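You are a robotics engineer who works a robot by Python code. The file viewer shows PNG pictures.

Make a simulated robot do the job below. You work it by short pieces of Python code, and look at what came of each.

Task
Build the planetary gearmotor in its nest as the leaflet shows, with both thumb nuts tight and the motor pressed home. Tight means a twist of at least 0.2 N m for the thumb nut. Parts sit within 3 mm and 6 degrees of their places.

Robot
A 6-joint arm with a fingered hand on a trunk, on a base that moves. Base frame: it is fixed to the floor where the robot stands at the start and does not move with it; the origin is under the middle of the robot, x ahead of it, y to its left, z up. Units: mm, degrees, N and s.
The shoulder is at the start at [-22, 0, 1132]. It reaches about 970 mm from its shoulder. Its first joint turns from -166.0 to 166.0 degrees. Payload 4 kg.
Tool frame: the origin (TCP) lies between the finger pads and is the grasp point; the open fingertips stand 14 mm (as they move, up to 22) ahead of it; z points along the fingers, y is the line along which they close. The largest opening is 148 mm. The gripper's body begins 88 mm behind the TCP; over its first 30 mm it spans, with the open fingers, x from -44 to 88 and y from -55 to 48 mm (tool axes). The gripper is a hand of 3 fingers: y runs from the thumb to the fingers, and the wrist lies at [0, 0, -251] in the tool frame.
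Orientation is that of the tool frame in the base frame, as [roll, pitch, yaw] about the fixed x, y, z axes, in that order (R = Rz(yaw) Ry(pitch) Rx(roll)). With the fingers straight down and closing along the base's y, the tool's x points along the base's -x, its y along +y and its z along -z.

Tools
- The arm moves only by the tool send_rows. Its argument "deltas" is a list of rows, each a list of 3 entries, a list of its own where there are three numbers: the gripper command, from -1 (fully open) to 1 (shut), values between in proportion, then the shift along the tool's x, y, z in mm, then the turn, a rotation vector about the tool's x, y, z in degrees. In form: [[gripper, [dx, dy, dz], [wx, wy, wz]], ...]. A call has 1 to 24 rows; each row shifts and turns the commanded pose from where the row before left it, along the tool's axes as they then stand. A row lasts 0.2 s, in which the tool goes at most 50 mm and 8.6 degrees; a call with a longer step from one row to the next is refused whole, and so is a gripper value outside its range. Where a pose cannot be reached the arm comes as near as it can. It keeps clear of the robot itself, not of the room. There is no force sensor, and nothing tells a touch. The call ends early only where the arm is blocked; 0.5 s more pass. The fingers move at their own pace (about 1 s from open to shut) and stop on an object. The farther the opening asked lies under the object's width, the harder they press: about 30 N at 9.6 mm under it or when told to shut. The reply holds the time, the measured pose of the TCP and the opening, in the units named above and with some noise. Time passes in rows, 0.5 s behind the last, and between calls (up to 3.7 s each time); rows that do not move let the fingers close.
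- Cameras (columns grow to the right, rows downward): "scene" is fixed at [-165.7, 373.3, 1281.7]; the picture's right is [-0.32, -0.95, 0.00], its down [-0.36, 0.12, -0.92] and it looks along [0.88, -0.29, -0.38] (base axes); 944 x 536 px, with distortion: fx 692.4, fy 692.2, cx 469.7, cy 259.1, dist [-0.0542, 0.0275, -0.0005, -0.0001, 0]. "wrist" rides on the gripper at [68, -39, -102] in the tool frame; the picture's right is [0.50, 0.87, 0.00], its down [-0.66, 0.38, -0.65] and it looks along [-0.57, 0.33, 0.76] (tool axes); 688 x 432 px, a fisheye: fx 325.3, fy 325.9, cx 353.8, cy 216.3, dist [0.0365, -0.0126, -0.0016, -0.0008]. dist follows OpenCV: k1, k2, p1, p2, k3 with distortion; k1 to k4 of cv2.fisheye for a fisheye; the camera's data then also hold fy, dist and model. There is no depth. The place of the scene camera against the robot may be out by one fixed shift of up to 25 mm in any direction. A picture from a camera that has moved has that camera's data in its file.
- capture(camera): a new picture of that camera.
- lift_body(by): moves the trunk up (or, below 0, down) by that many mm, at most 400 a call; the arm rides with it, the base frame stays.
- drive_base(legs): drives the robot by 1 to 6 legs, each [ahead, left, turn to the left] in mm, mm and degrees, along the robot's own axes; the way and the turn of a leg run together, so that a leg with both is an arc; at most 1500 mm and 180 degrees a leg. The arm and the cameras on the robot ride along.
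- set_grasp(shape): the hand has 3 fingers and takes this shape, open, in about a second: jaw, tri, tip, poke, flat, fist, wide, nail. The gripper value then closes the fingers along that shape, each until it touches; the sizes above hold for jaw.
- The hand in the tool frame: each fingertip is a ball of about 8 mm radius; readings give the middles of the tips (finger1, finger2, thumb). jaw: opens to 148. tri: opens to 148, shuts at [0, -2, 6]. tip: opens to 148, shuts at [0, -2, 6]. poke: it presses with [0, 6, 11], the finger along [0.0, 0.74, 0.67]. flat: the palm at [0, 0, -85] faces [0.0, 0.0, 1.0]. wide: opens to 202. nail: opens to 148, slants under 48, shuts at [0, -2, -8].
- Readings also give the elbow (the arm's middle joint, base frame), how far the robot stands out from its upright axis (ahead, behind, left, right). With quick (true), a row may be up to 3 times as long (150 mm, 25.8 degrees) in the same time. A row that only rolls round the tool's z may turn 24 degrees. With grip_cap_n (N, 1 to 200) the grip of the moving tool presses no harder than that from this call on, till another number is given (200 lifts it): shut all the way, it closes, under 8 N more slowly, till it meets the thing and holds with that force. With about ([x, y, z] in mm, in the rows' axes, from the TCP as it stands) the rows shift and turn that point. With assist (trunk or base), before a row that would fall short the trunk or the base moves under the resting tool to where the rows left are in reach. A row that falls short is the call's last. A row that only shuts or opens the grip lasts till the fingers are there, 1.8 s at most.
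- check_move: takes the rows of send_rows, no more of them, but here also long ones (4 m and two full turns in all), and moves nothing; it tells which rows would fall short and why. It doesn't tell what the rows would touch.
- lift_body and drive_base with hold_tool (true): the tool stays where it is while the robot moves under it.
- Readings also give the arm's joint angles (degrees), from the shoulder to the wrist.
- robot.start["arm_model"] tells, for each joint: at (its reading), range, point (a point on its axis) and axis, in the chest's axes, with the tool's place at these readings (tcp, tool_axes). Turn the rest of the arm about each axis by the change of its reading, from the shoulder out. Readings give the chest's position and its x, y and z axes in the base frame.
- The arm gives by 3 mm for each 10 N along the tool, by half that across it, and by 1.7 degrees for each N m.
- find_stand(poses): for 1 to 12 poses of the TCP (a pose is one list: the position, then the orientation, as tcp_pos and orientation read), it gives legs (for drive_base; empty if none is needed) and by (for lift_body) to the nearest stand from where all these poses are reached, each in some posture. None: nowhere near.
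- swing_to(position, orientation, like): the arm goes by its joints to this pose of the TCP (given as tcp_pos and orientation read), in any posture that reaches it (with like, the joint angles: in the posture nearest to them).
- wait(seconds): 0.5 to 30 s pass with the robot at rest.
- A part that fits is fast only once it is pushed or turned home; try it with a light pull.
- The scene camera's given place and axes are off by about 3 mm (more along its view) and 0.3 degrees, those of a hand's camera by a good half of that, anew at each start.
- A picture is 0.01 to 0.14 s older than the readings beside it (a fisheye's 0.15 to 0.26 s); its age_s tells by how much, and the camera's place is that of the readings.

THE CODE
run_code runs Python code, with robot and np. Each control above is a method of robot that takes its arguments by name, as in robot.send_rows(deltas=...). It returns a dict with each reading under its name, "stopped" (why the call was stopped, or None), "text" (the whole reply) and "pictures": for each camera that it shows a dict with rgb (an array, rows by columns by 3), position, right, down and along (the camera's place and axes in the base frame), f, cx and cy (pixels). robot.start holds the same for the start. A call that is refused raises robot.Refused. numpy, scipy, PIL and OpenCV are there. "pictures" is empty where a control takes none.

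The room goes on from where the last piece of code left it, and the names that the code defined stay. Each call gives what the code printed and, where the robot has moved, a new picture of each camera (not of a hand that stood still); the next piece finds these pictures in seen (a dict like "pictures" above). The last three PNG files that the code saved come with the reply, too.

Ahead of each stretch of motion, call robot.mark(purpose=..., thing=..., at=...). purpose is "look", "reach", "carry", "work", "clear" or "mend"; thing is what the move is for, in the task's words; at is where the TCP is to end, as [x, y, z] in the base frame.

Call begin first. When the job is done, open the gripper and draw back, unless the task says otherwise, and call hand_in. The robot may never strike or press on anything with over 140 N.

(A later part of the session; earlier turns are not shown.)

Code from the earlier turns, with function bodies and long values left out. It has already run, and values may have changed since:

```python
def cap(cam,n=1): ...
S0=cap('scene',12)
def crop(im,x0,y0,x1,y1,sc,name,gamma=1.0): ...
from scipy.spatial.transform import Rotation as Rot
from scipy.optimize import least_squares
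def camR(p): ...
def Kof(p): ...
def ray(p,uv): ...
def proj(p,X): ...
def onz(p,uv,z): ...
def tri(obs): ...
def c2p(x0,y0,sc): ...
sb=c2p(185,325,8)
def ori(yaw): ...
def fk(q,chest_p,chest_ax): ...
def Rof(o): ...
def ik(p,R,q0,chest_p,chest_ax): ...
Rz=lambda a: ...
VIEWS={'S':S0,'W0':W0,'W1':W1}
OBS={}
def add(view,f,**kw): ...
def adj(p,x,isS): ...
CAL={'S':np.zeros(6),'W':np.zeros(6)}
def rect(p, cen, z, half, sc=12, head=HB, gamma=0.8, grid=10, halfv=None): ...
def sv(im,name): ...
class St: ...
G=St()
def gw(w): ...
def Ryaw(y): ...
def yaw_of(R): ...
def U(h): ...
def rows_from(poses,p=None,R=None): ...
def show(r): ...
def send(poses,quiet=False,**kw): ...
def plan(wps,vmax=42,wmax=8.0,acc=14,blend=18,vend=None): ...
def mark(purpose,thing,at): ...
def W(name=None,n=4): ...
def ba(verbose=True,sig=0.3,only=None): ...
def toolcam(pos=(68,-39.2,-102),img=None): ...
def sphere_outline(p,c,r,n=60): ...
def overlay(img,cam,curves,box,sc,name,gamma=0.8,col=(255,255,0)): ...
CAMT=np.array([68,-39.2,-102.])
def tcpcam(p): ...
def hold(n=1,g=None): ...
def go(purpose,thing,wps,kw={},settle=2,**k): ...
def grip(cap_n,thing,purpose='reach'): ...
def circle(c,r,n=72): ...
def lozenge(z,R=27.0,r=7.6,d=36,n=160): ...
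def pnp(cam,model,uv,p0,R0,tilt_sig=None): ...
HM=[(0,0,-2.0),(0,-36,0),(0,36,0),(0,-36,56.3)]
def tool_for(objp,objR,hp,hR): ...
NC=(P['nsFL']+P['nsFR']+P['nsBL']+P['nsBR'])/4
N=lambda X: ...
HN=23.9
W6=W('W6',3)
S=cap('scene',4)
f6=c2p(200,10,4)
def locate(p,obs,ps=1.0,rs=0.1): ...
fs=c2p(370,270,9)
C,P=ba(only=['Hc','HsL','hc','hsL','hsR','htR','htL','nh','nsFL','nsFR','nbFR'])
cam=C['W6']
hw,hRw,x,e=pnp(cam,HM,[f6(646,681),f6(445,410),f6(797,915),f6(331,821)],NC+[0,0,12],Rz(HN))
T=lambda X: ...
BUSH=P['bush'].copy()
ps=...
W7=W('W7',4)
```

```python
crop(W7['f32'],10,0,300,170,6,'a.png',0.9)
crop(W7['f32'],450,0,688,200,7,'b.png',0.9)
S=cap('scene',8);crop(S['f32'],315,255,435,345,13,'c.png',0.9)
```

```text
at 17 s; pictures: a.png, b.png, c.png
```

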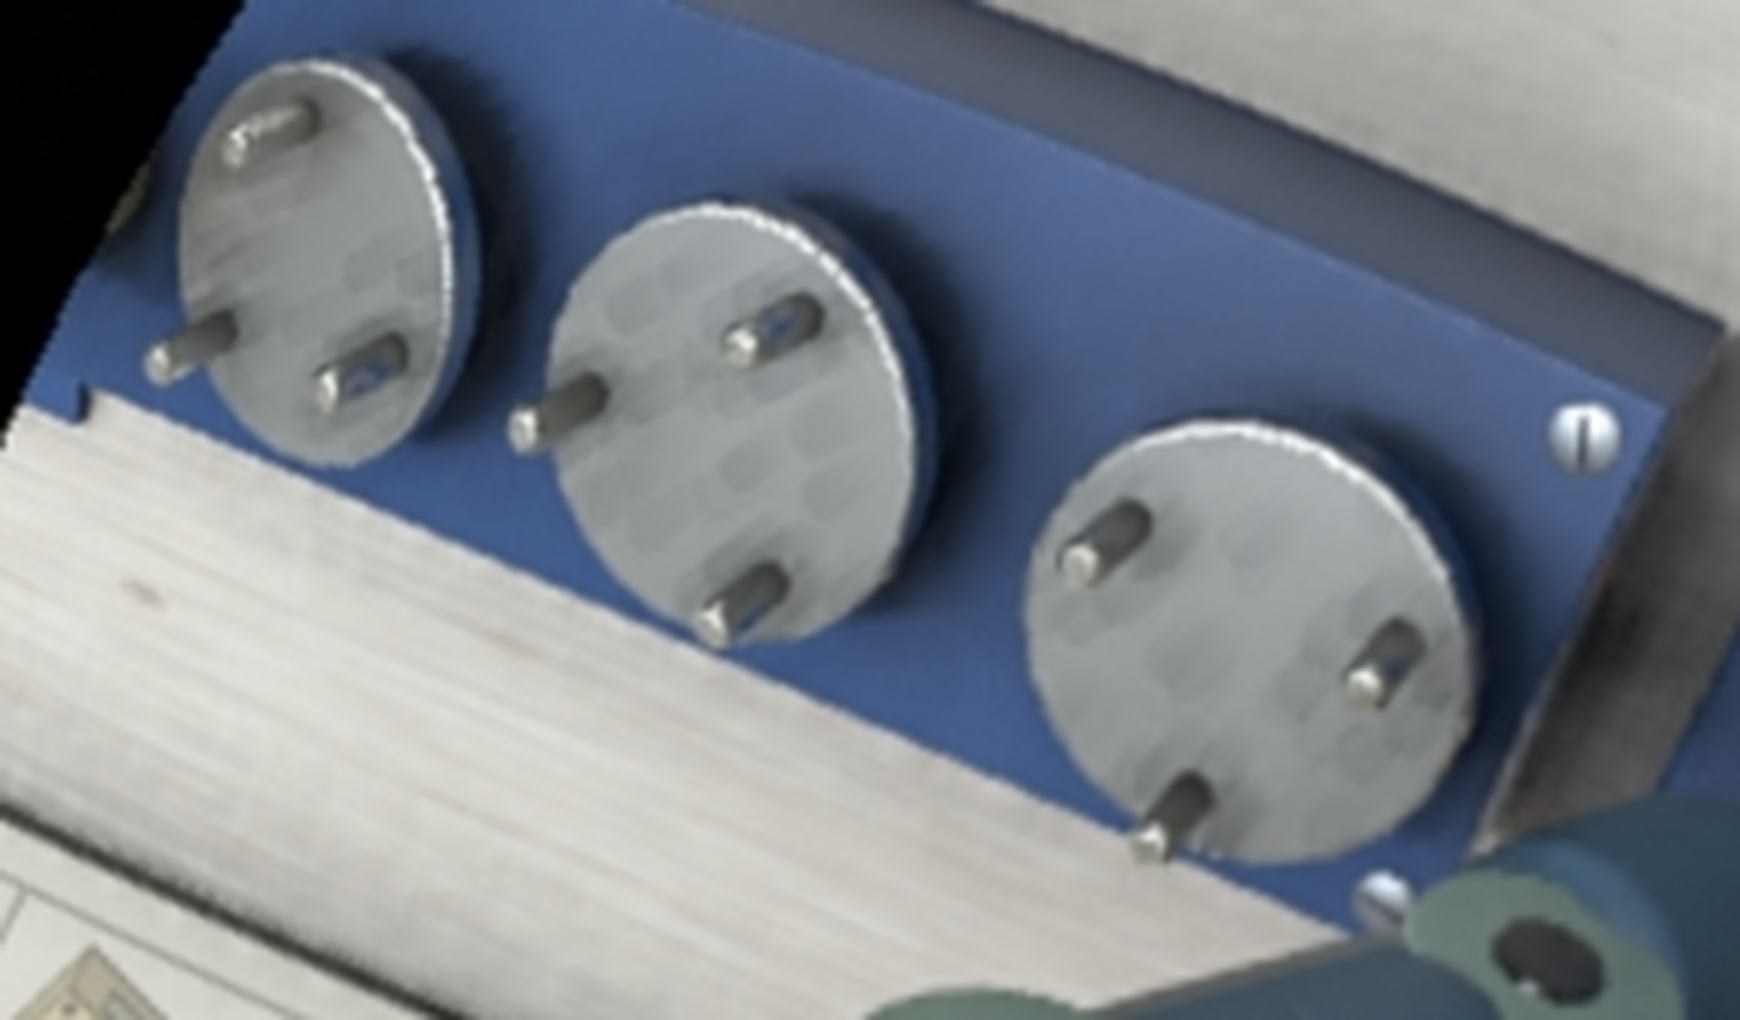

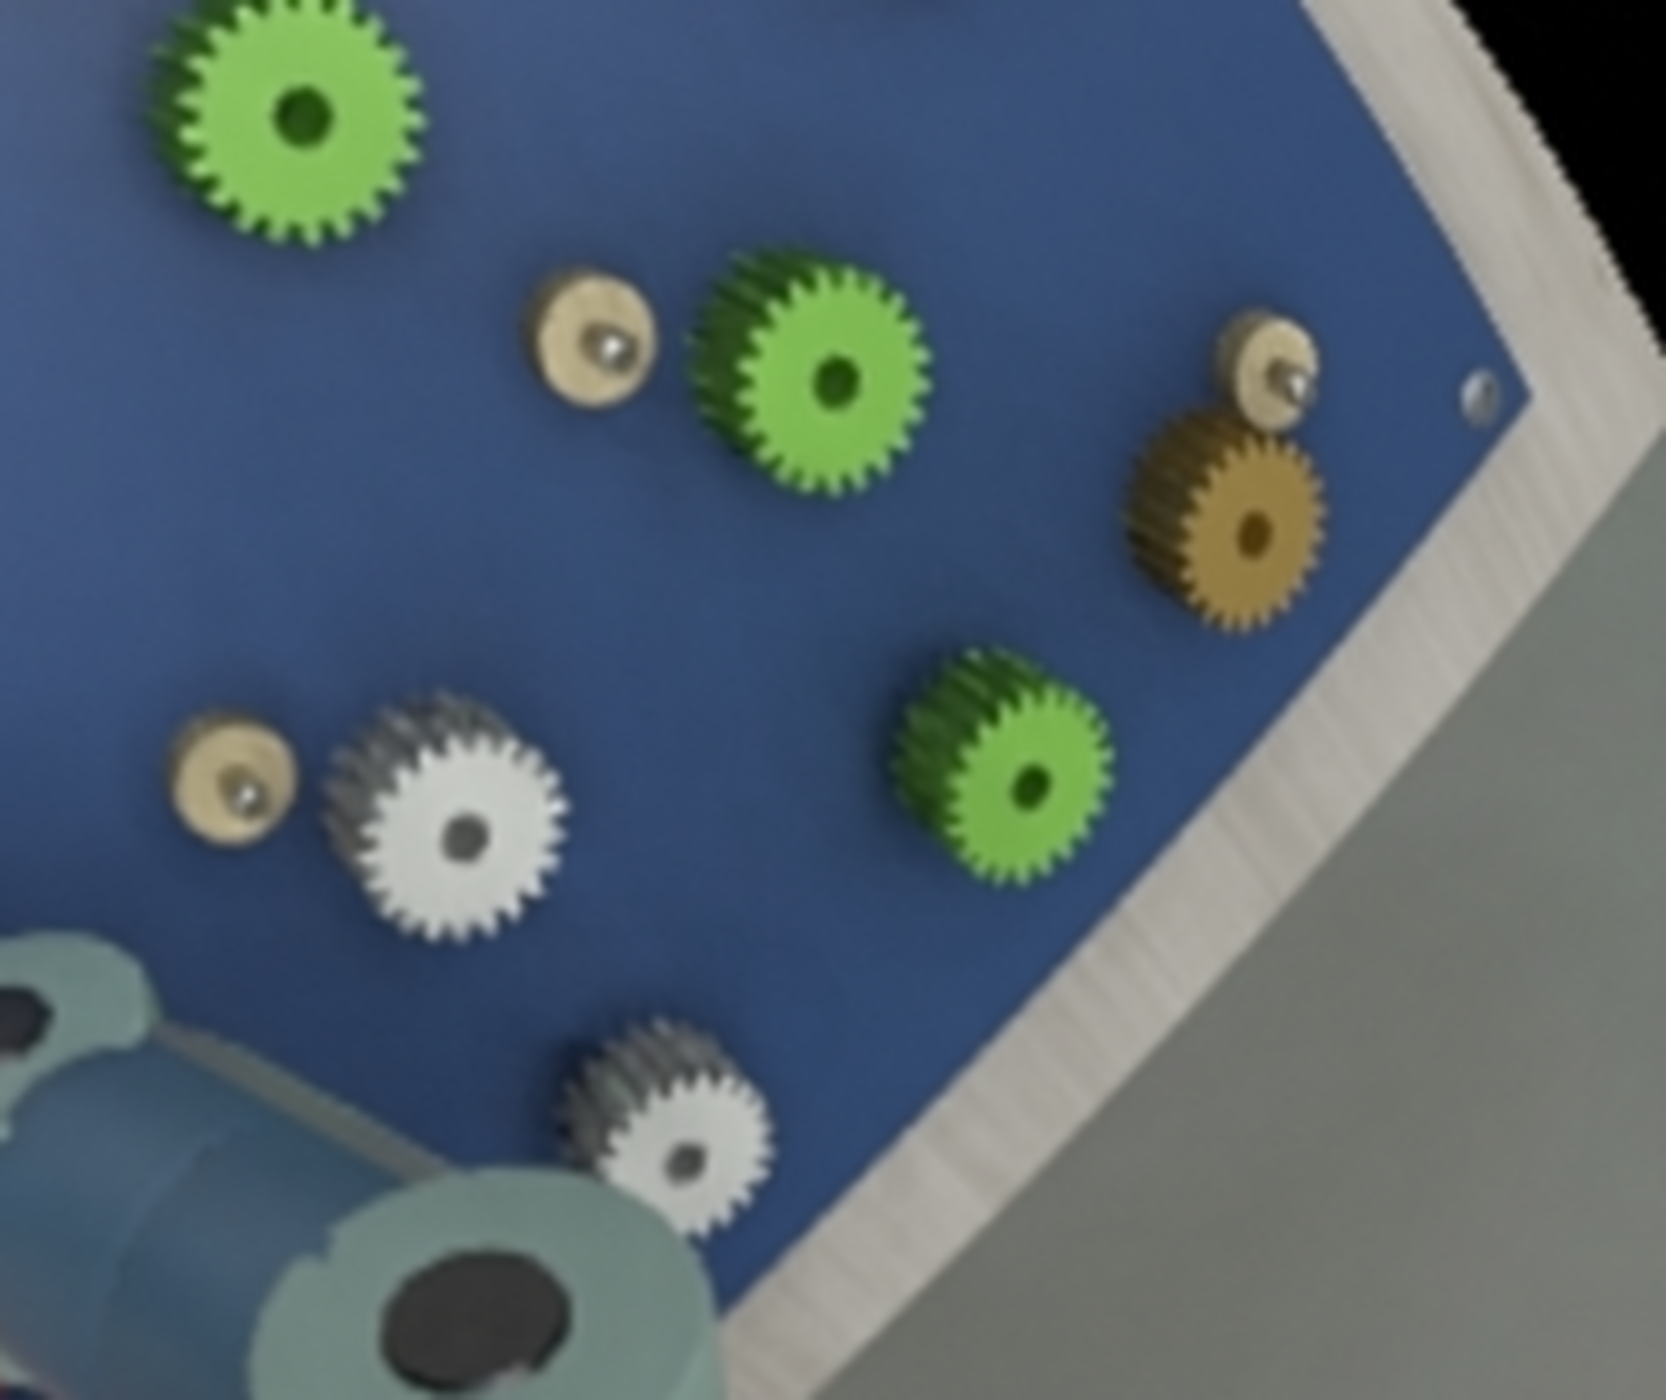

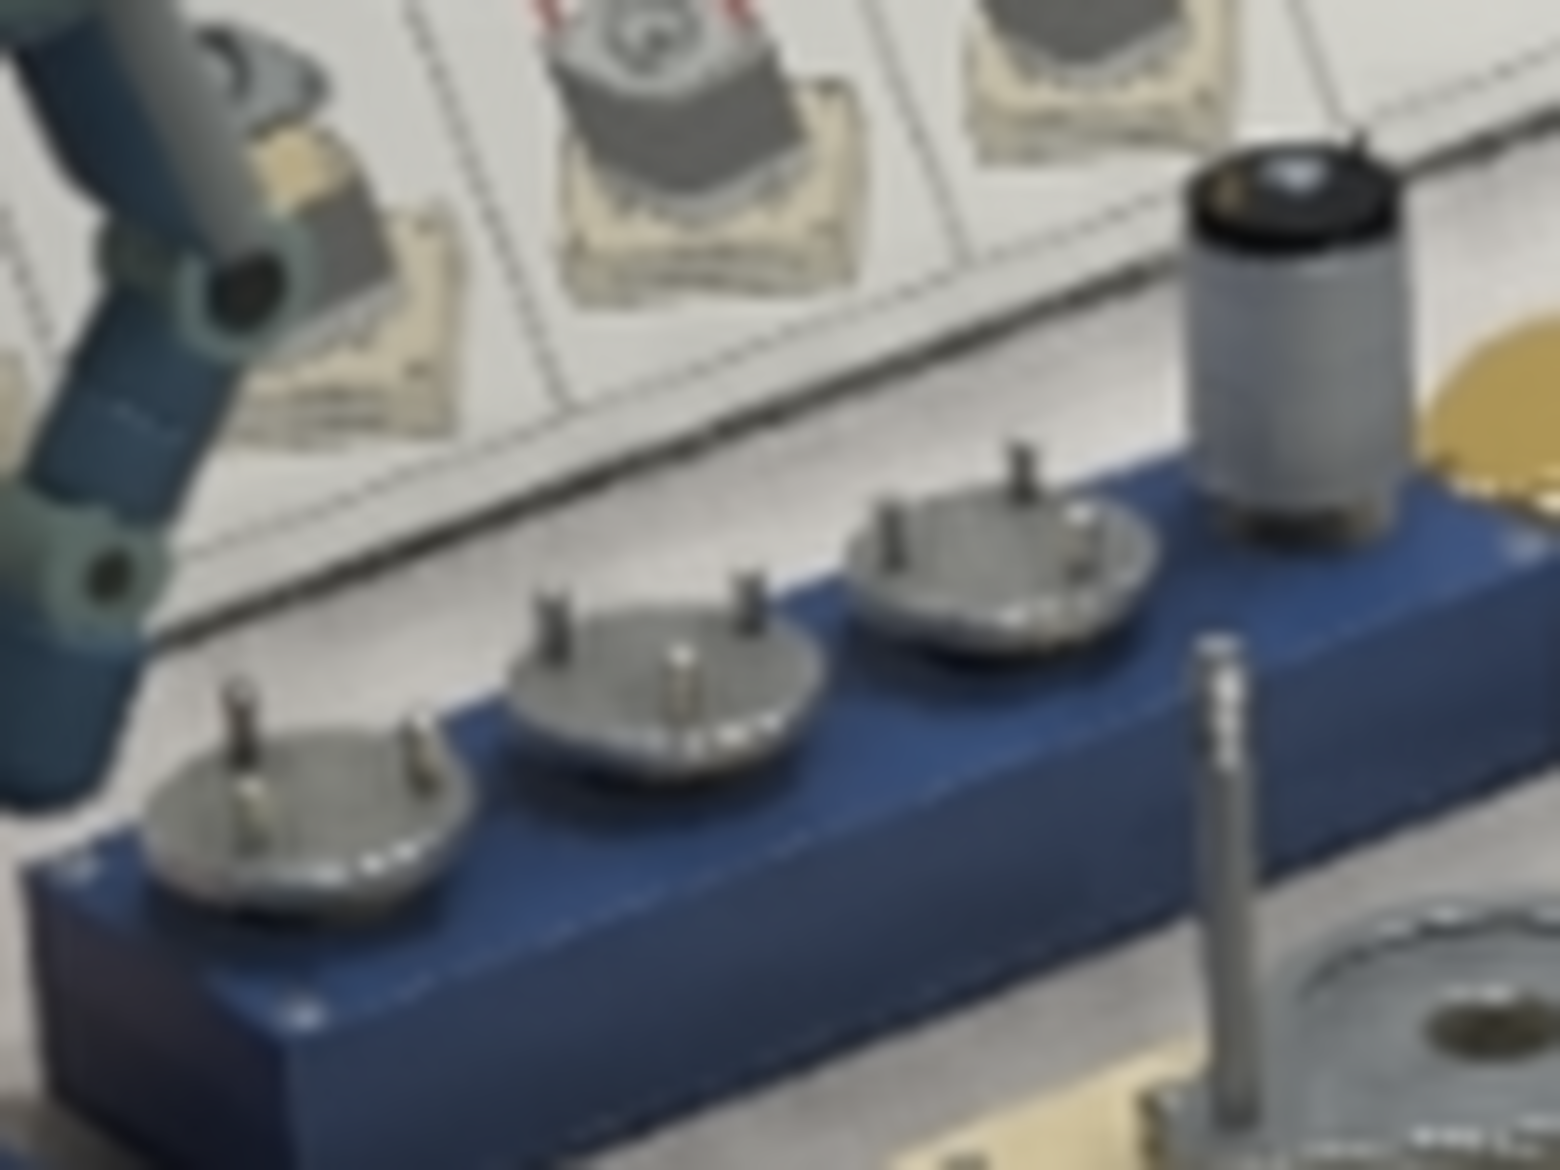

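```python
f7=c2p(200,20,5);fa=c2p(10,0,6);fb=c2p(450,0,7);fs=c2p(315,255,13)
add('W7',f7,bush=(773,604),w3=(884,271))
add('W7',fa,bsFL=(1585,437),c1a=(1365,687),c1b=(1078,565),c1c=(1152,843),c2a=(741,349),c2b=(525,429),c2c=(713,624),c3a=(235,148),c3b=(158,364),c3c=(327,391))
add('W7',fb,g3=(303,117),g2=(836,383),b1=(1254,535),g1=(1031,787),w2=(465,838),w1=(686,1162),matFL=(1480,396))
add('S',fs,c1a=(247,785),c1b=(419,724),c1c=(238,688),c2a=(680,652),c2b=(748,575),c2c=(551,600),c3a=(1081,512),c3b=(1020,448),c3c=(889,505))
add('S',sb,matFL=(674,998))
C,P=ba(only=['bush','w1','w2','w3','g1','g2','g3','b1','b2','b3','matFL','matFR','bsFL','bsFR','Hc','nh']+[f'c{i}{j}' for i in '123' for j in 'abc'])
for i in '123':
    q=np.array([P[f'c{i}{j}'] for j in 'abc']);c=q.mean(0);d=q-c;print('c'+i,c,np.hypot(d[:,0],d[:,1]),np.degrees(np.arctan2(d[:,1],d[:,0]))%360)
cam=C['W7']
c1=np.mean([P['c1'+j] for j in 'abc'],0)
A=rect(cam,P['w3'],P['w3'][2],14,20,grid=2);B=rect(cam,P['bush'],P['bush'][2],14,20,grid=2);D=rect(cam,c1,c1[2]-8.5,21,40/3,grid=2)
sv(np.hstack([A,B,D]),'a.png')
print('tcp',cam['position']-G.R@adj(toolcam(CAMT),CAL['W'],0)['position'])
```

```text
S [15.34 -2.26 -4.05 -0.24  0.01 -0.09] W [ 1.1   0.92  0.78 -0.1   0.04 -0.01] cost 83.35963289256077
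W0 [ 0.04  0.36 -0.44] [-0.    0.04 -0.06]
W1 [-4.57  0.71  1.36] [-0.09 -0.37 -0.03]
W2 [ 0.23 -0.35  0.36] [ 0.03 -0.08  0.02]
W3 [ 0.37  0.17 -0.33] [ 0.02 -0.   -0.01]
W5 [-1.1  -0.67  0.64] [-0.01  0.04  0.04]
W6 [-0.1   0.76 -0.09] [-0.05  0.02 -0.01]
W7 [ 0.28 -0.11 -0.22] [ 0.01  0.01 -0.02]
nh [657.57 142.09 801.85] {'S': 0.1, 'W0': 0.2, 'W1': 0.2, 'W2': 0.2, 'W3': 0.2}
bsFR [780.48 104.49 809.83] {'S': 0.4, 'W0': 0.2, 'W1': 0.6, 'W2': 0.3, 'W3': 0.3, 'W5': 0.1}
bsFL [709.71 263.51 809.4 ] {'S': 0.5, 'W1': 0.2, 'W5': 0.0, 'W6': 0.3, 'W7': 0.1}
w3 [674.98 295.72 794.73] {'S': 0.1, 'W0': 0.2, 'W1': 0.1, 'W2': 0.2, 'W7': 0.1}
bush [703.26 316.4  803.04] {'S': 0.3, 'W0': 0.5, 'W1': 0.1, 'W5': 0.2, 'W6': 0.5, 'W7': 0.3}
matFR [566.84 226.64 785.8 ] {'W2': 0.1, 'S': 0.4, 'W0': 0.5, 'W5': 0.3, 'W6': 0.2}
g3 [610.65 300.51 794.54] {'W2': 0.2, 'S': 0.2, 'W0': 0.3, 'W5': 0.1, 'W6': 0.3, 'W7': 0.2}
b3 [587.47 260.31 797.3 ] {'W2': 0.1, 'S': 0.3, 'W3': 0.5, 'W5': 0.2, 'W6': 0.2}
b2 [558.14 297.62 796.73] {'W2': 0.1, 'S': 0.2, 'W5': 0.2, 'W6': 0.2}
g2 [578.66 338.14 794.72] {'W2': 0.3, 'S': 0.1, 'W5': 0.3, 'W6': 0.0, 'W7': 0.1}
g1 [572.53 378.4  798.74] {'W2': 0.4, 'S': 0.0, 'W5': 0.1, 'W6': 0.5, 'W7': 0.1}
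b1 [540.66 369.31 795.05] {'W2': 0.3, 'S': 0.1, 'W7': 0.1}
w2 [622.27 358.62 794.66] {'W2': 0.1, 'S': 0.1, 'W6': 0.5, 'W7': 0.2}
w1 [614.51 397.15 798.46] {'S': 0.3, 'W5': 0.3, 'W6': 0.3, 'W7': 0.3}
Hc [657.24 141.4  813.95] {'W6': 0.0, 'S': 0.0}
c1a [727.21 265.25 828.72] {'W7': 0.0, 'S': 0.1}
c1b [737.47 244.3  828.02] {'W7': 0.0, 'S': 0.2}
c1c [749.14 262.84 829.8 ] {'W7': 0.0, 'S': 0.1}
c2a [744.6  213.86 828.82] {'W7': 0.1, 'S': 0.2}
c2b [765.5  201.43 827.33] {'W7': 0.1, 'S': 0.2}
c2c [765.71 224.65 827.36] {'W7': 0.0, 'S': 0.1}
c3a [767.21 161.93 828.35] {'W7': 0.1, 'S': 0.2}
c3b [790.72 163.26 827.6 ] {'W7': 0.2, 'S': 0.7}
c3c [777.73 182.48 827.81] {'W7': 0.0, 'S': 0.0}
matFL [500.68 374.4  786.06] {'W7': 0.0, 'S': 0.0}
c1 [737.94 257.46 828.85] [13.26 13.18 12.42] [144.02 267.97  25.65]
c2 [758.6  213.31 827.84] [14.01 13.74 13.38] [177.76 300.13  57.92]
c3 [778.56 169.22 827.92] [13.48 13.55 13.28] [212.75 333.89  93.57]
tcp [703.25 314.46 851.28]
at 17 s; pictures: a.png
```

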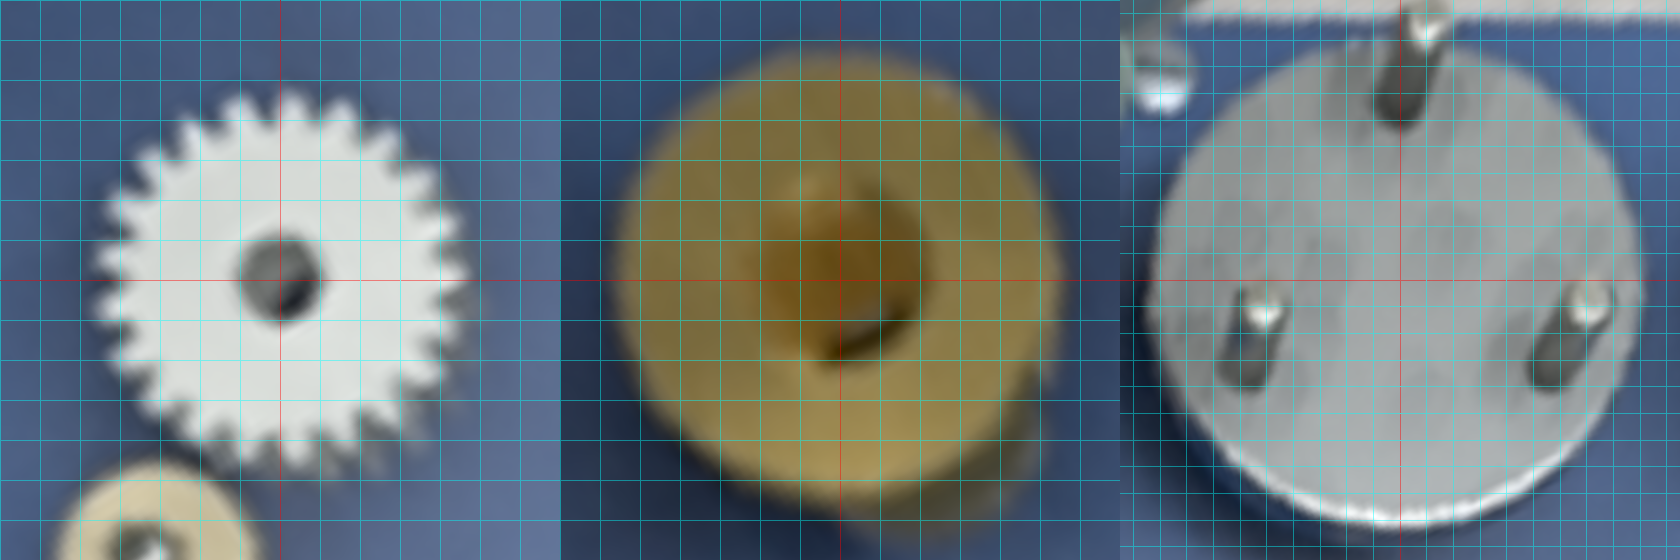

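```python
TC0=toolcam(CAMT)
now=cam['position']-G.R@CAMT; want=P['bush']+[0,0,4.3]; print(now,want)
r=go('reach','bush',[dict(p=G.p+want-now-[0,0,0.5],v=20)],settle=2)
W8=W('W8',3)
a=overlay(W8['f32'],TC0,[sphere_outline(TC0,np.array(t),8) for t in r['fingertips']]+[circle((0,0,4.3),11),circle((0,0,4.3),4.2,30)],(270,110,440,280),7,'a.png')
```

```text
[703.06 316.08 851.29] [703.26 316.4  807.34]
t 17.9 tcp [701.7 315.6 806.3] cmd [702.73 316.31 805.55] err [-1.03 -0.71  0.75] rot err [-0.01 -0.22  0.3 ] yaw 204.0 w 34.8 stopped None
   tips [[22.5, 12.9, 6.2], [-21.9, 13.1, 5.6], [-0.6, -26.1, 6.0]] q [-18.0, 52.6, 0.0, 78.9, -3.6, 41.5, -69.0]
at 18 s; pictures: scene, wrist, a.png
```

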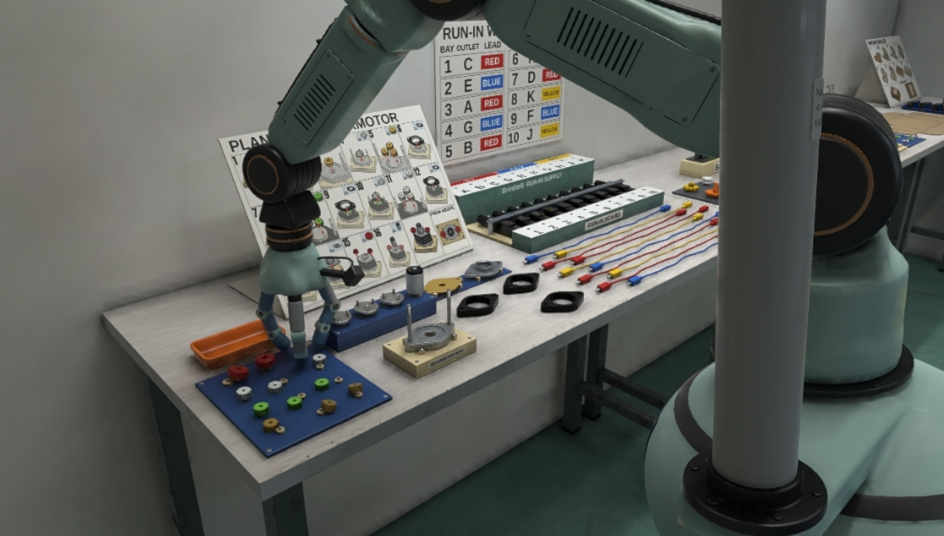

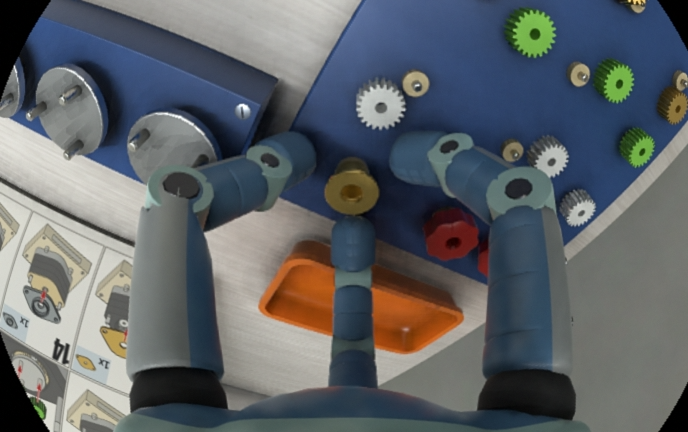

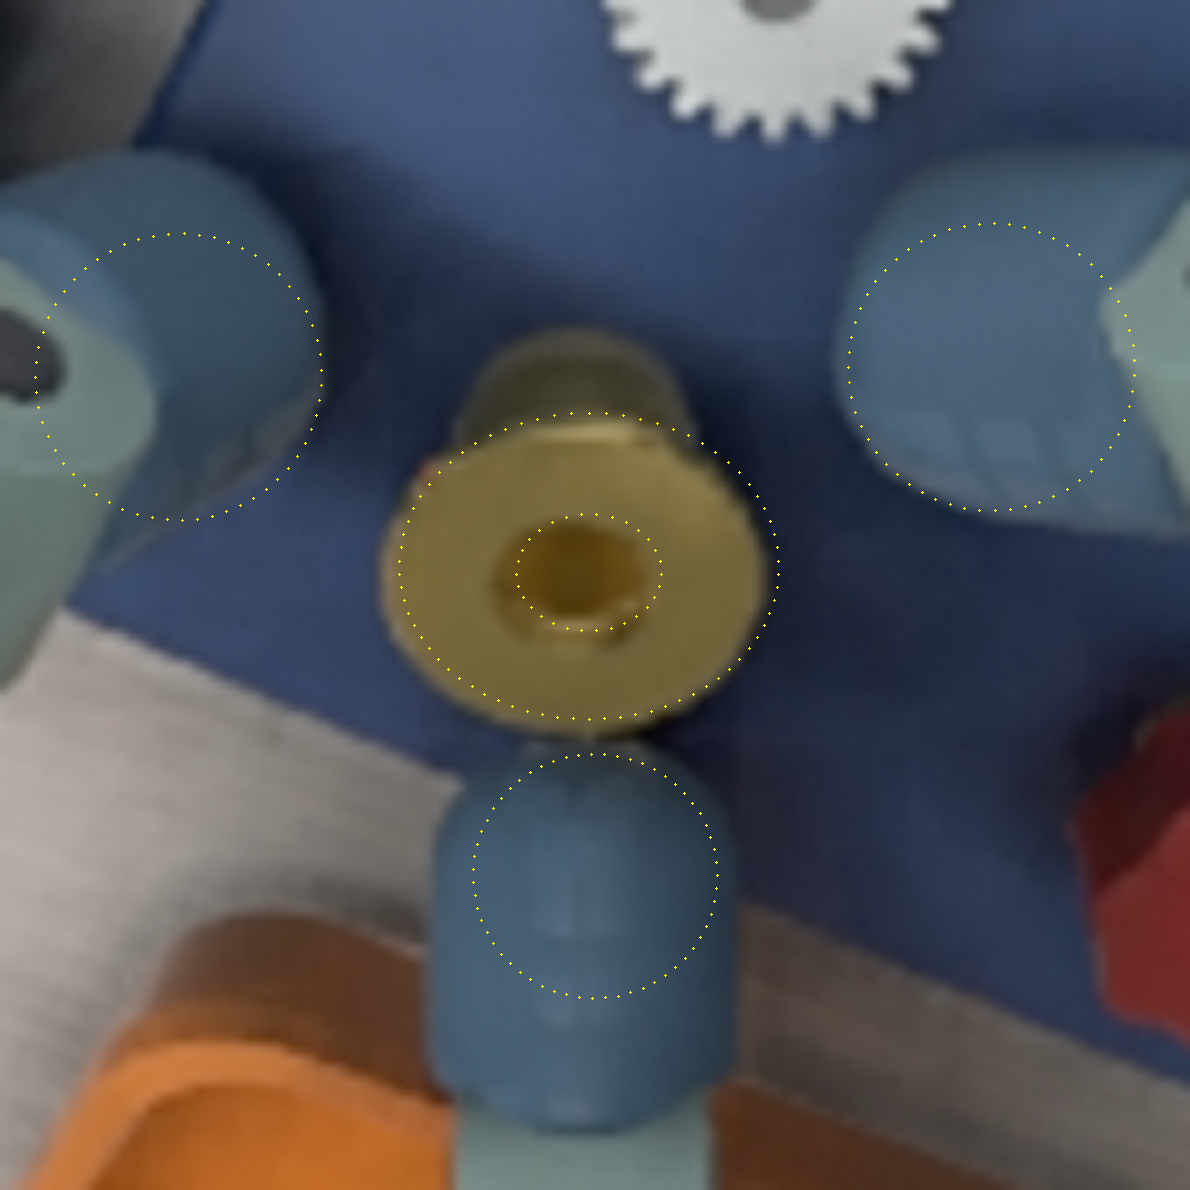

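```python
r=grip(8,'bush')
W9=W(None,3)
a=overlay(W9['f32'],TC0,[sphere_outline(TC0,np.array(t),8) for t in r['fingertips']]+[circle((0,0,4.3),11),circle((0,0,4.3),4.2,30)],(270,110,440,280),7,'a.png')
crop(W8['f32'],400,0,688,290,5,'b.png',0.9)
```

```text
t 19.3 tcp [701.7 315.7 806.4] cmd [702.73 316.31 805.55] err [-1.03 -0.61  0.85] rot err [-0.01 -0.22  0.3 ] yaw 204.0 w 16.5 stopped None
   tips [[12.7, 6.5, 5.1], [-11.9, 7.5, 5.0], [0.1, -11.7, 4.3]] q [-18.0, 52.5, 0.0, 78.9, -3.6, 41.5, -69.0]
at 19 s; pictures: scene, wrist, a.png, b.png
```

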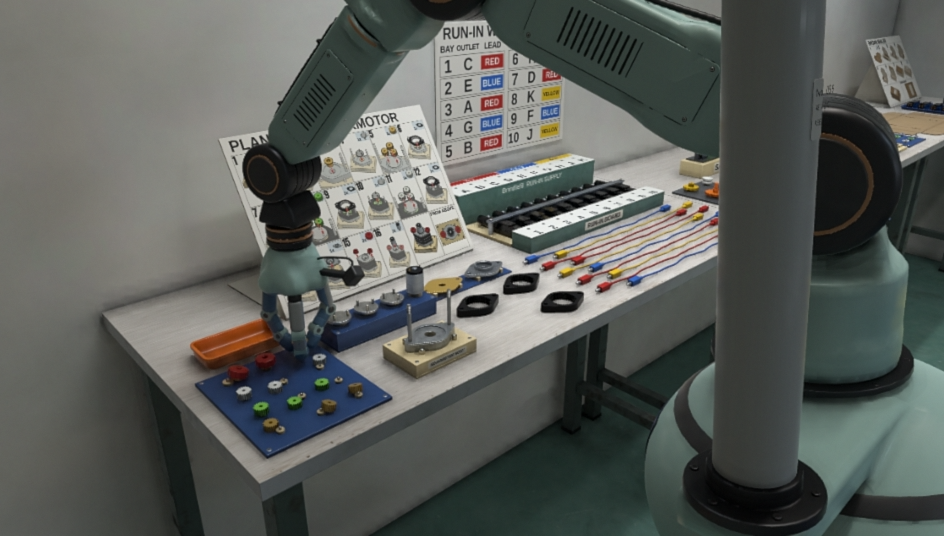

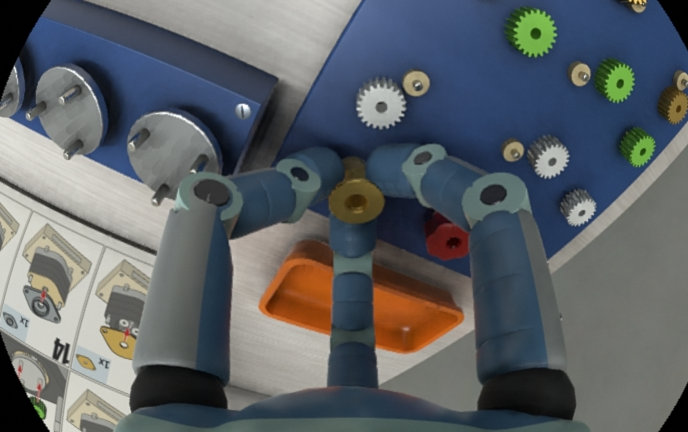

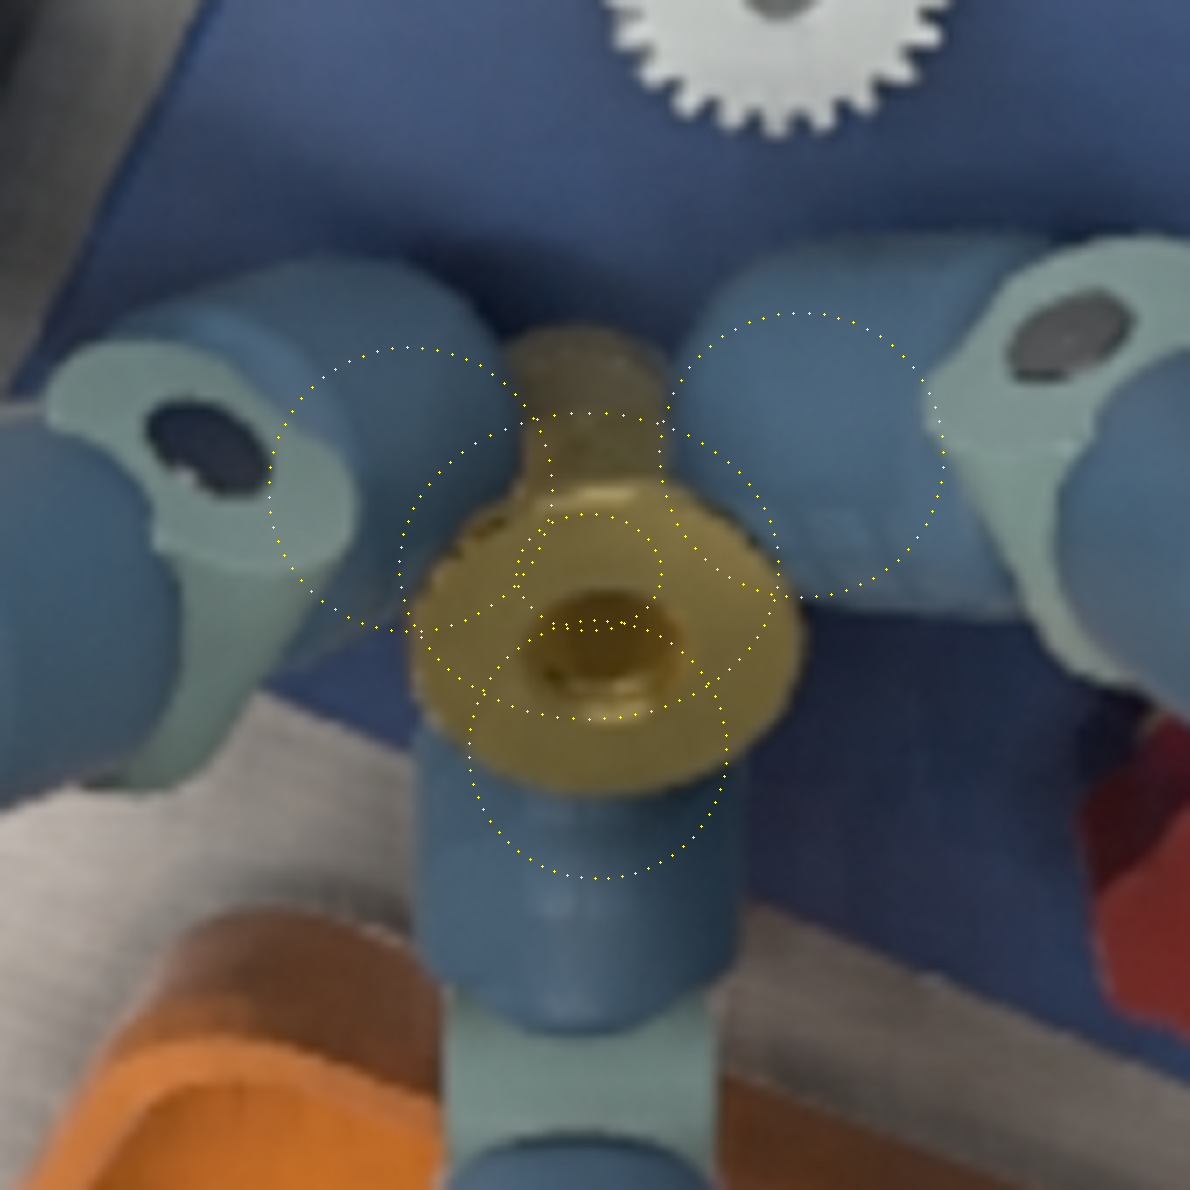

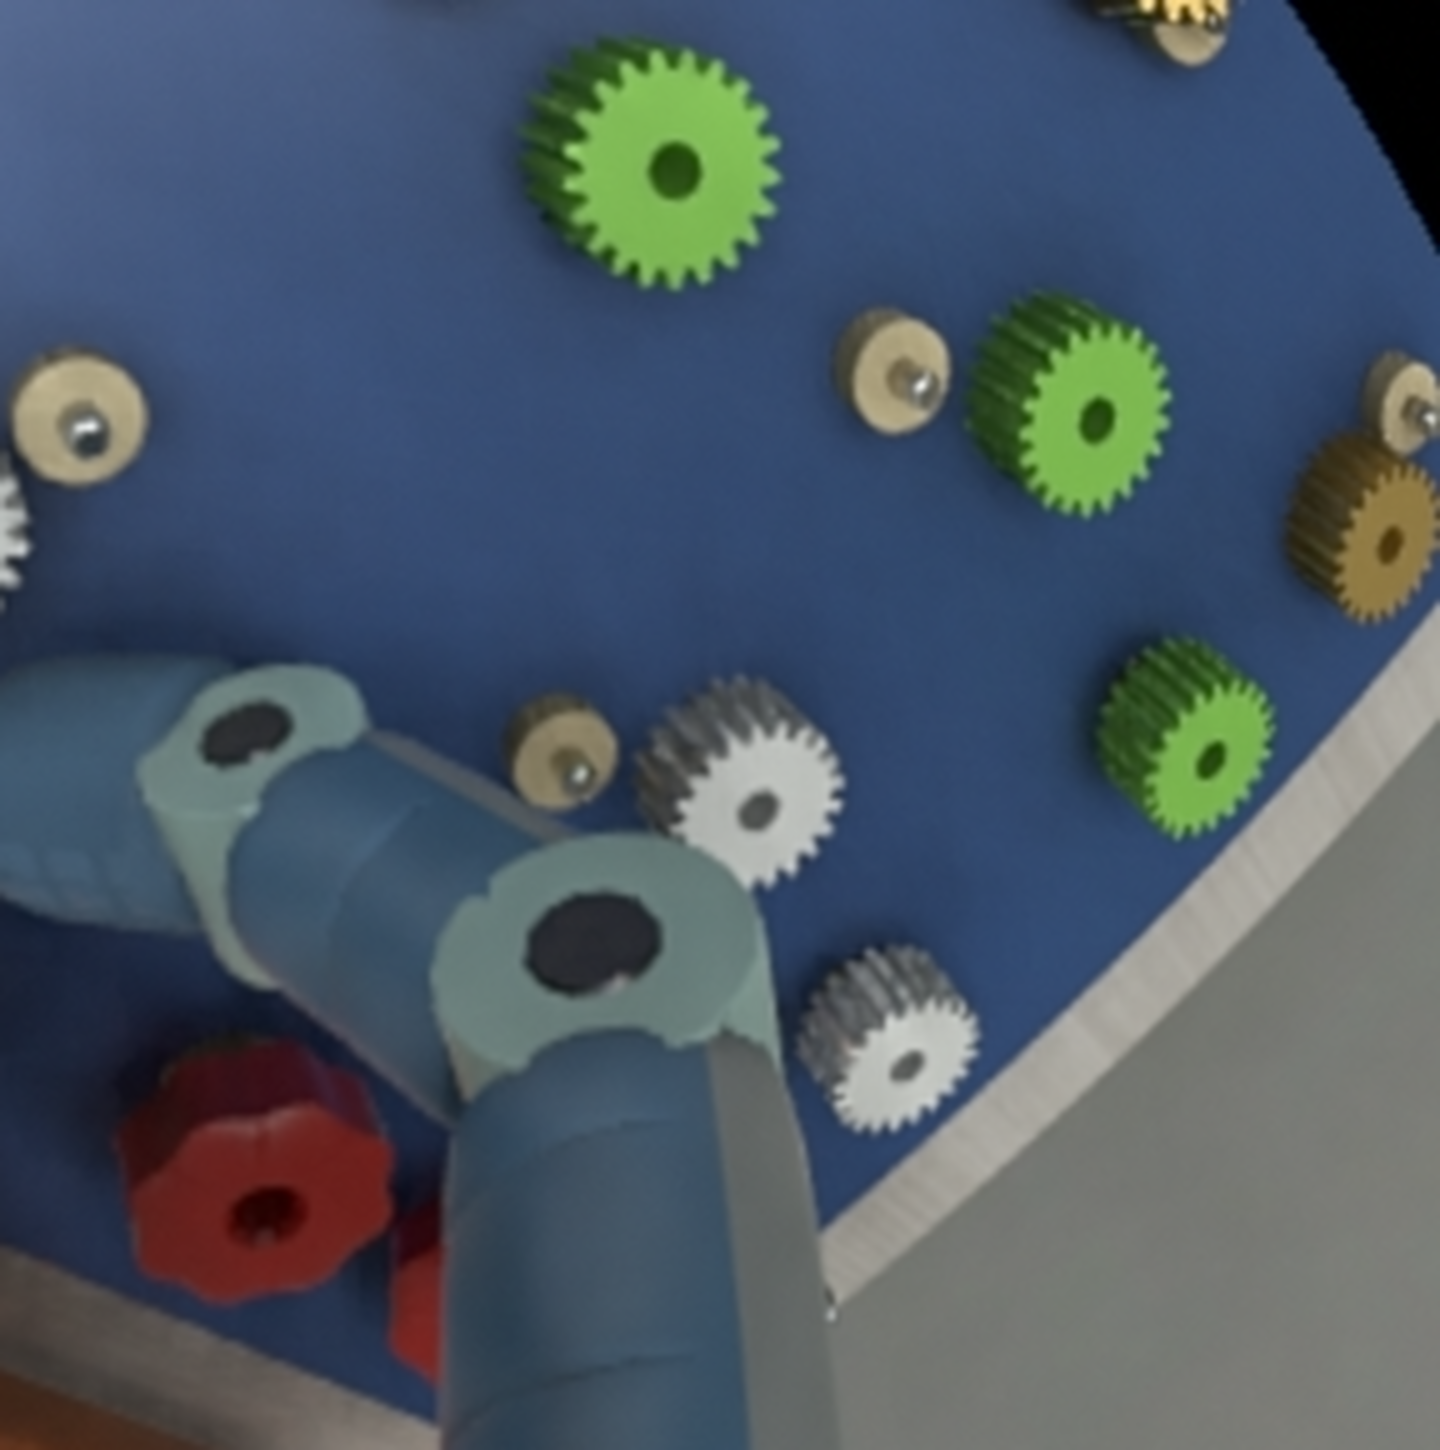

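```python
from scipy.ndimage import map_coordinates, gaussian_filter
def sample(img,uv): return np.stack([map_coordinates(img[...,c],[uv[...,1],uv[...,0]],order=1,mode='nearest') for c in range(img.shape[2])],-1)
def edgefit(img,cam,curve_fn,x0,sig,rng=(3,2,1.5),feat=None,minmag=3):
    """curve_fn(x)-> list of (Nx3 closed/open curves, mask); moves x so that they lie on colour edges"""
    x=np.array(x0,float); x00=x.copy(); im=img if feat is None else feat(img)
    if im.ndim==2: im=im[...,None]
    for R_ in rng:
        tg=[];nr=[];wt=[]
        for cu,m in curve_fn(x):
            uv=proj(cam,cu); t=np.gradient(uv,axis=0); t/=np.linalg.norm(t,axis=1)[:,None]+1e-9; n=np.stack([t[:,1],-t[:,0]],1)
            s=np.arange(-R_,R_+.01,.1); pts=uv[:,None]+n[:,None]*s[None,:,None]
            g=np.linalg.norm(sample(im,pts+n[:,None]*.7)-sample(im,pts-n[:,None]*.7),axis=-1)
            g=gaussian_filter(g,(0,3)); j=g.argmax(1); mag=g.max(1)
            tg.append(uv+n*s[j][:,None]);nr.append(n);wt.append(m*(mag>minmag)*(j>0)*(j<len(s)-1)*np.minimum(1,mag/15))
        tg,nr,wt=map(np.concatenate,(tg,nr,wt))
        def f(x):
            uv=np.concatenate([proj(cam,cu) for cu,m in curve_fn(x)])
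            return np.r_[((uv-tg)*nr).sum(1)*wt/.3,(x-x00)/sig]
        s_=least_squares(f,x,loss='soft_l1'); x=s_.x
    e=s_.fun[:len(wt)][wt>0]*.3
    return x,round(float(np.sqrt(np.mean(e**2))),2),int((wt>0).sum())
def xf(x,X,R0=np.eye(3)): return np.array(X,float)@(Rot.from_rotvec(np.radians(x[3:6])).as_matrix()@R0).T+x[:3]
tt=np.linspace(0,360,72,endpoint=False)
def arc(a0,a1): return (((tt-a0)%360)<=((a1-a0)%360)).astype(float)
# tool frame: camera lies at angle -30; far side of a rim is at 150
fn=lambda x:[(xf(x,circle((0,0,0),x[6])),arc(50,250)),(xf(x,circle((0,0,x[7]),x[6])),arc(285,15))]
x8,e,n=edgefit(W8['f32'],TC0,fn,[-.8,-.5,3.7,0,0,0,11,1.5],np.array([3,3,.5,.1,.1,.1,1,1])); print('on peg',x8,e,n)
x9,e,n=edgefit(W9['f32'],TC0,fn,[0,1,-.5,0,0,0,x8[6],x8[7]],np.array([3,3,3,5,5,.1,.01,.01])); print('held',x9,e,n)
a=overlay(W8['f32'],TC0,[c for c,m in fn(x8)]+[xf(x8,circle((0,0,13),7.7)),xf(x8,circle((0,0,17.5),7))],(310,140,400,235),9,None)
b=overlay(W9['f32'],TC0,[c for c,m in fn(x9)]+[xf(x9,circle((0,0,13),7.7))],(310,140,400,235),9,None)
sv(np.hstack([a,b]),'a.png')
S=cap('scene',8);a=overlay(S0['f32'],C['S'],[circle(P['bush'],11),circle(P['bush']-[0,0,13],7.7),circle(P['bush']-[0,0,17.5],7)],(280,325,325,370),18,None);b=overlay(S['f32'],C['S'],[],(280,325,325,370),18,None);sv(np.hstack([a,b]),'b.png')
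```

```text
on peg [-0.94 -0.64  3.7  -0.03  0.02 -0.   11.05  0.17] 0.36 57
held [ 0.05  0.98 -2.07  0.43 -0.58  0.   11.05  0.17] 0.41 51
at 19 s; pictures: a.png, b.png
```

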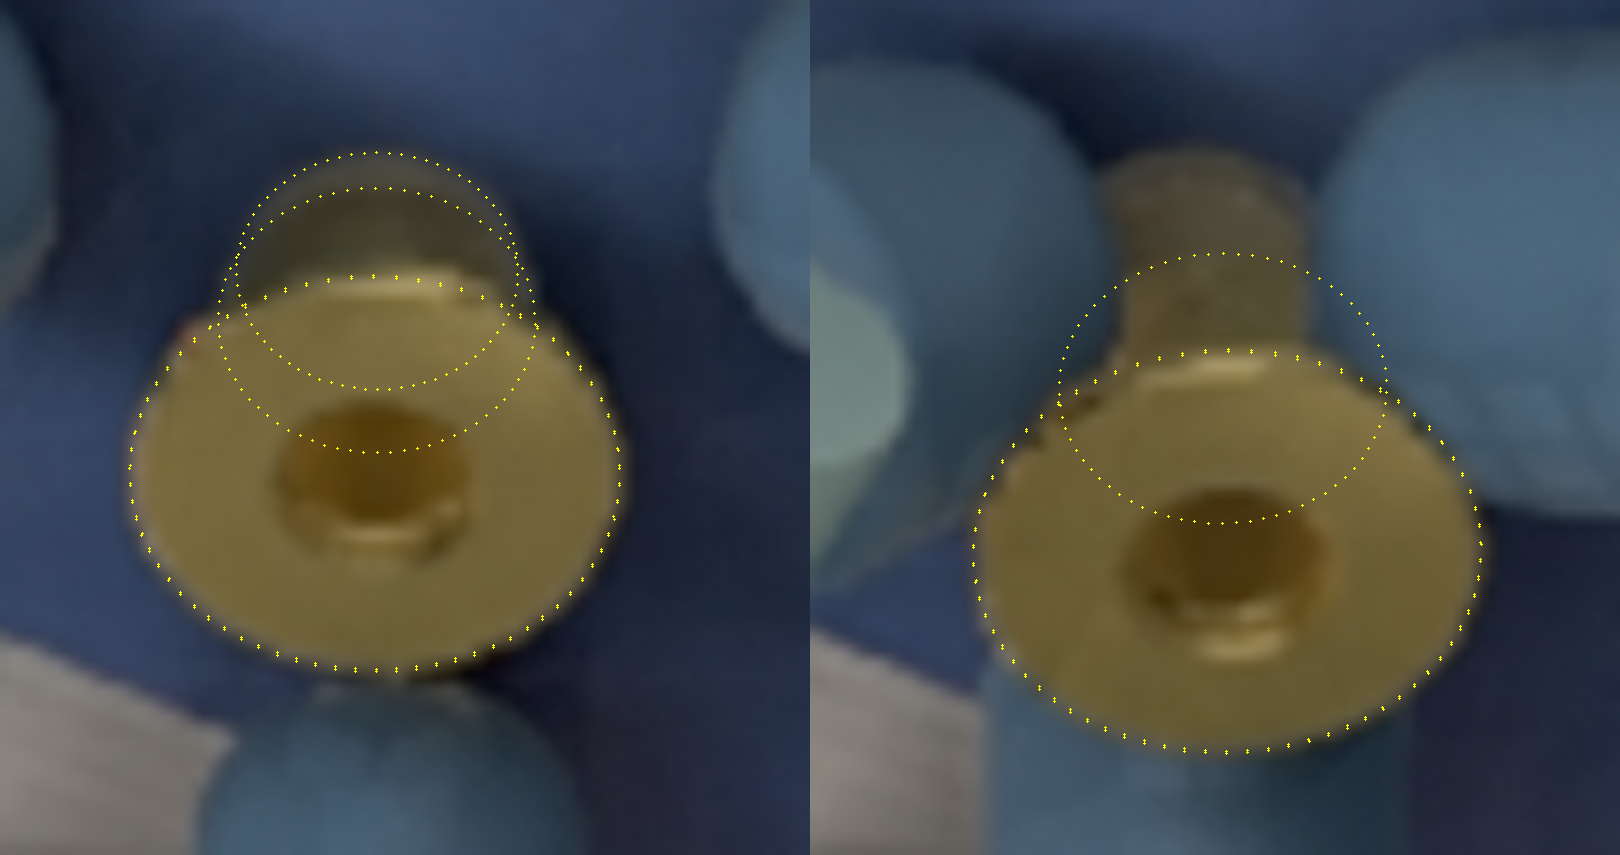

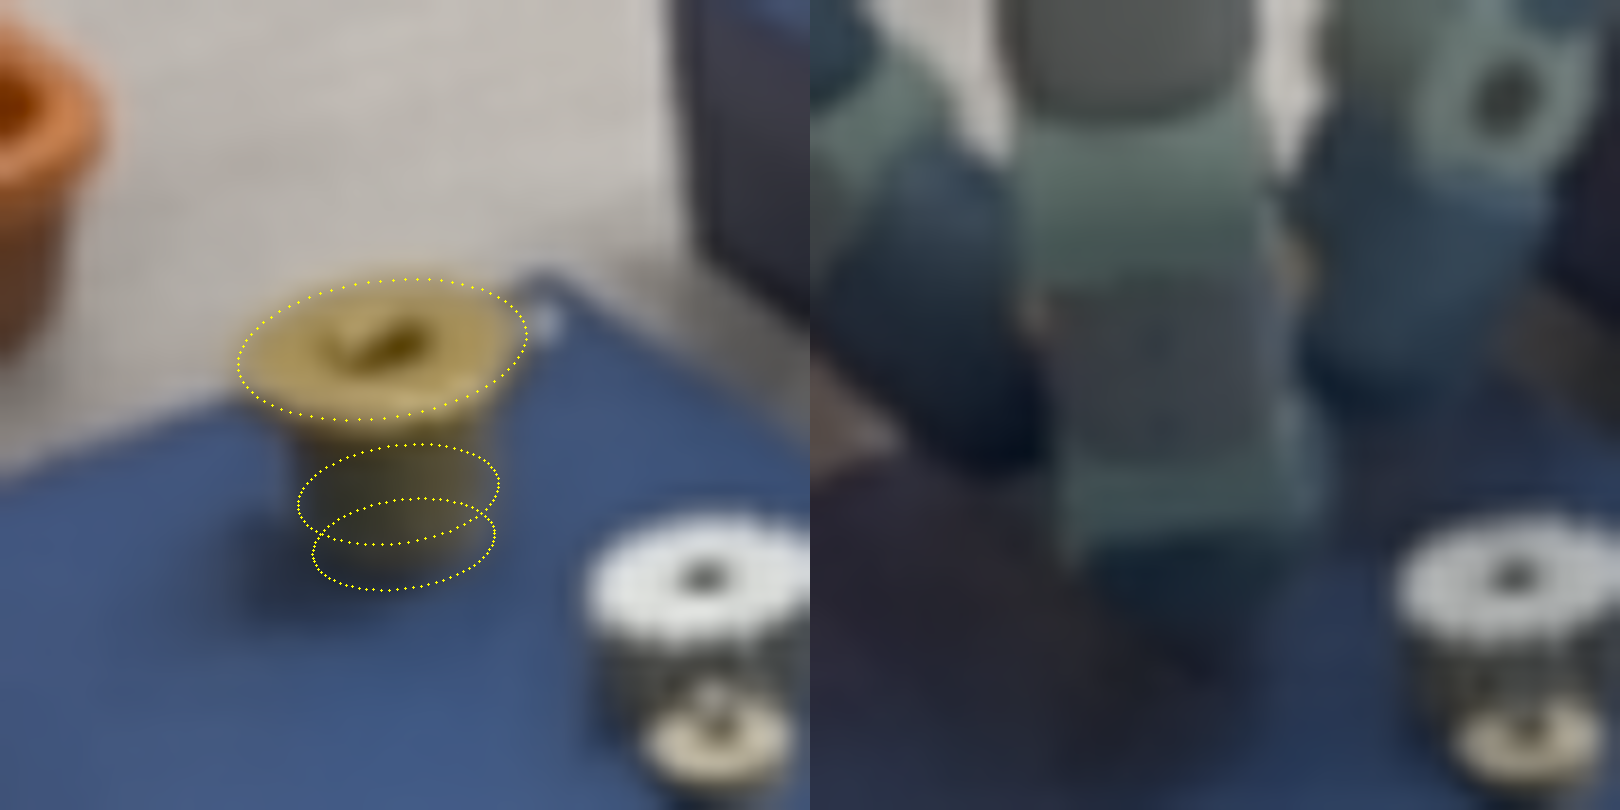

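```python
cam6=C['W6']
fnH=lambda x:[(circle((x[0],x[1],x[2]),x[3]),arc(330,200)),(circle((x[0],x[1],x[4]),x[5]),np.ones(72))]
xh,e,n=edgefit(W6['f32'],cam6,fnH,[*P['Hc'][:2],815.2,22,813.9,8.1],np.array([2,2,1,1,.3,1])); print(xh,e,n)
overlay(W6['f32'],cam6,[c for c,m in fnH(xh)],(290,110,440,240),8,'b.png')
HC=np.array([xh[0],xh[1],813.9])
def cmd_off(name): # camera-derived TCP minus commanded
    v=VIEWS[name]; return C[name]['position']-v['cmd'][1]@CAMT-v['cmd'][0]
for k in ['W2','W3','W5','W6','W7']: print(k,cmd_off(k))
tp=HC-Ryaw(234)@[0.05,1.0,0]+[0,0,14+7]-cmd_off('W6')
r=go('carry','bush',[dict(p=G.p+[0,0,45],v=25),dict(p=[690,255,898],yaw=215,b=30),dict(p=[tp[0],tp[1],898],yaw=234,b=14),dict(p=tp,v=25)])
W10=W('W10',4)
crop(W10['f32'],200,10,520,380,5,'a.png',0.9)
```

```text
[657.32 141.53 815.29  22.35 813.9    8.2 ] 0.39 111
W2 [0.46 1.04 1.67]
W3 [-0.4   0.6   2.17]
W5 [ 0.51 -0.64  1.56]
W6 [ 0.29 -0.04  1.93]
W7 [0.53 0.09 1.29]
t 22.1 tcp [657.8 139.7 834.3] cmd [657.87 141.02 832.97] err [-0.07 -1.32  1.33] rot err [-0.06 -0.08  0.1 ] yaw 234.0 w 16.3 stopped None
   tips [[13.3, 5.9, 5.5], [-11.9, 7.5, 5.0], [0.1, -11.7, 4.3]] q [-5.7, 35.2, 0.0, 112.9, -1.9, 24.8, -111.9]
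at 22 s; pictures: scene, wrist, b.png, a.png
```

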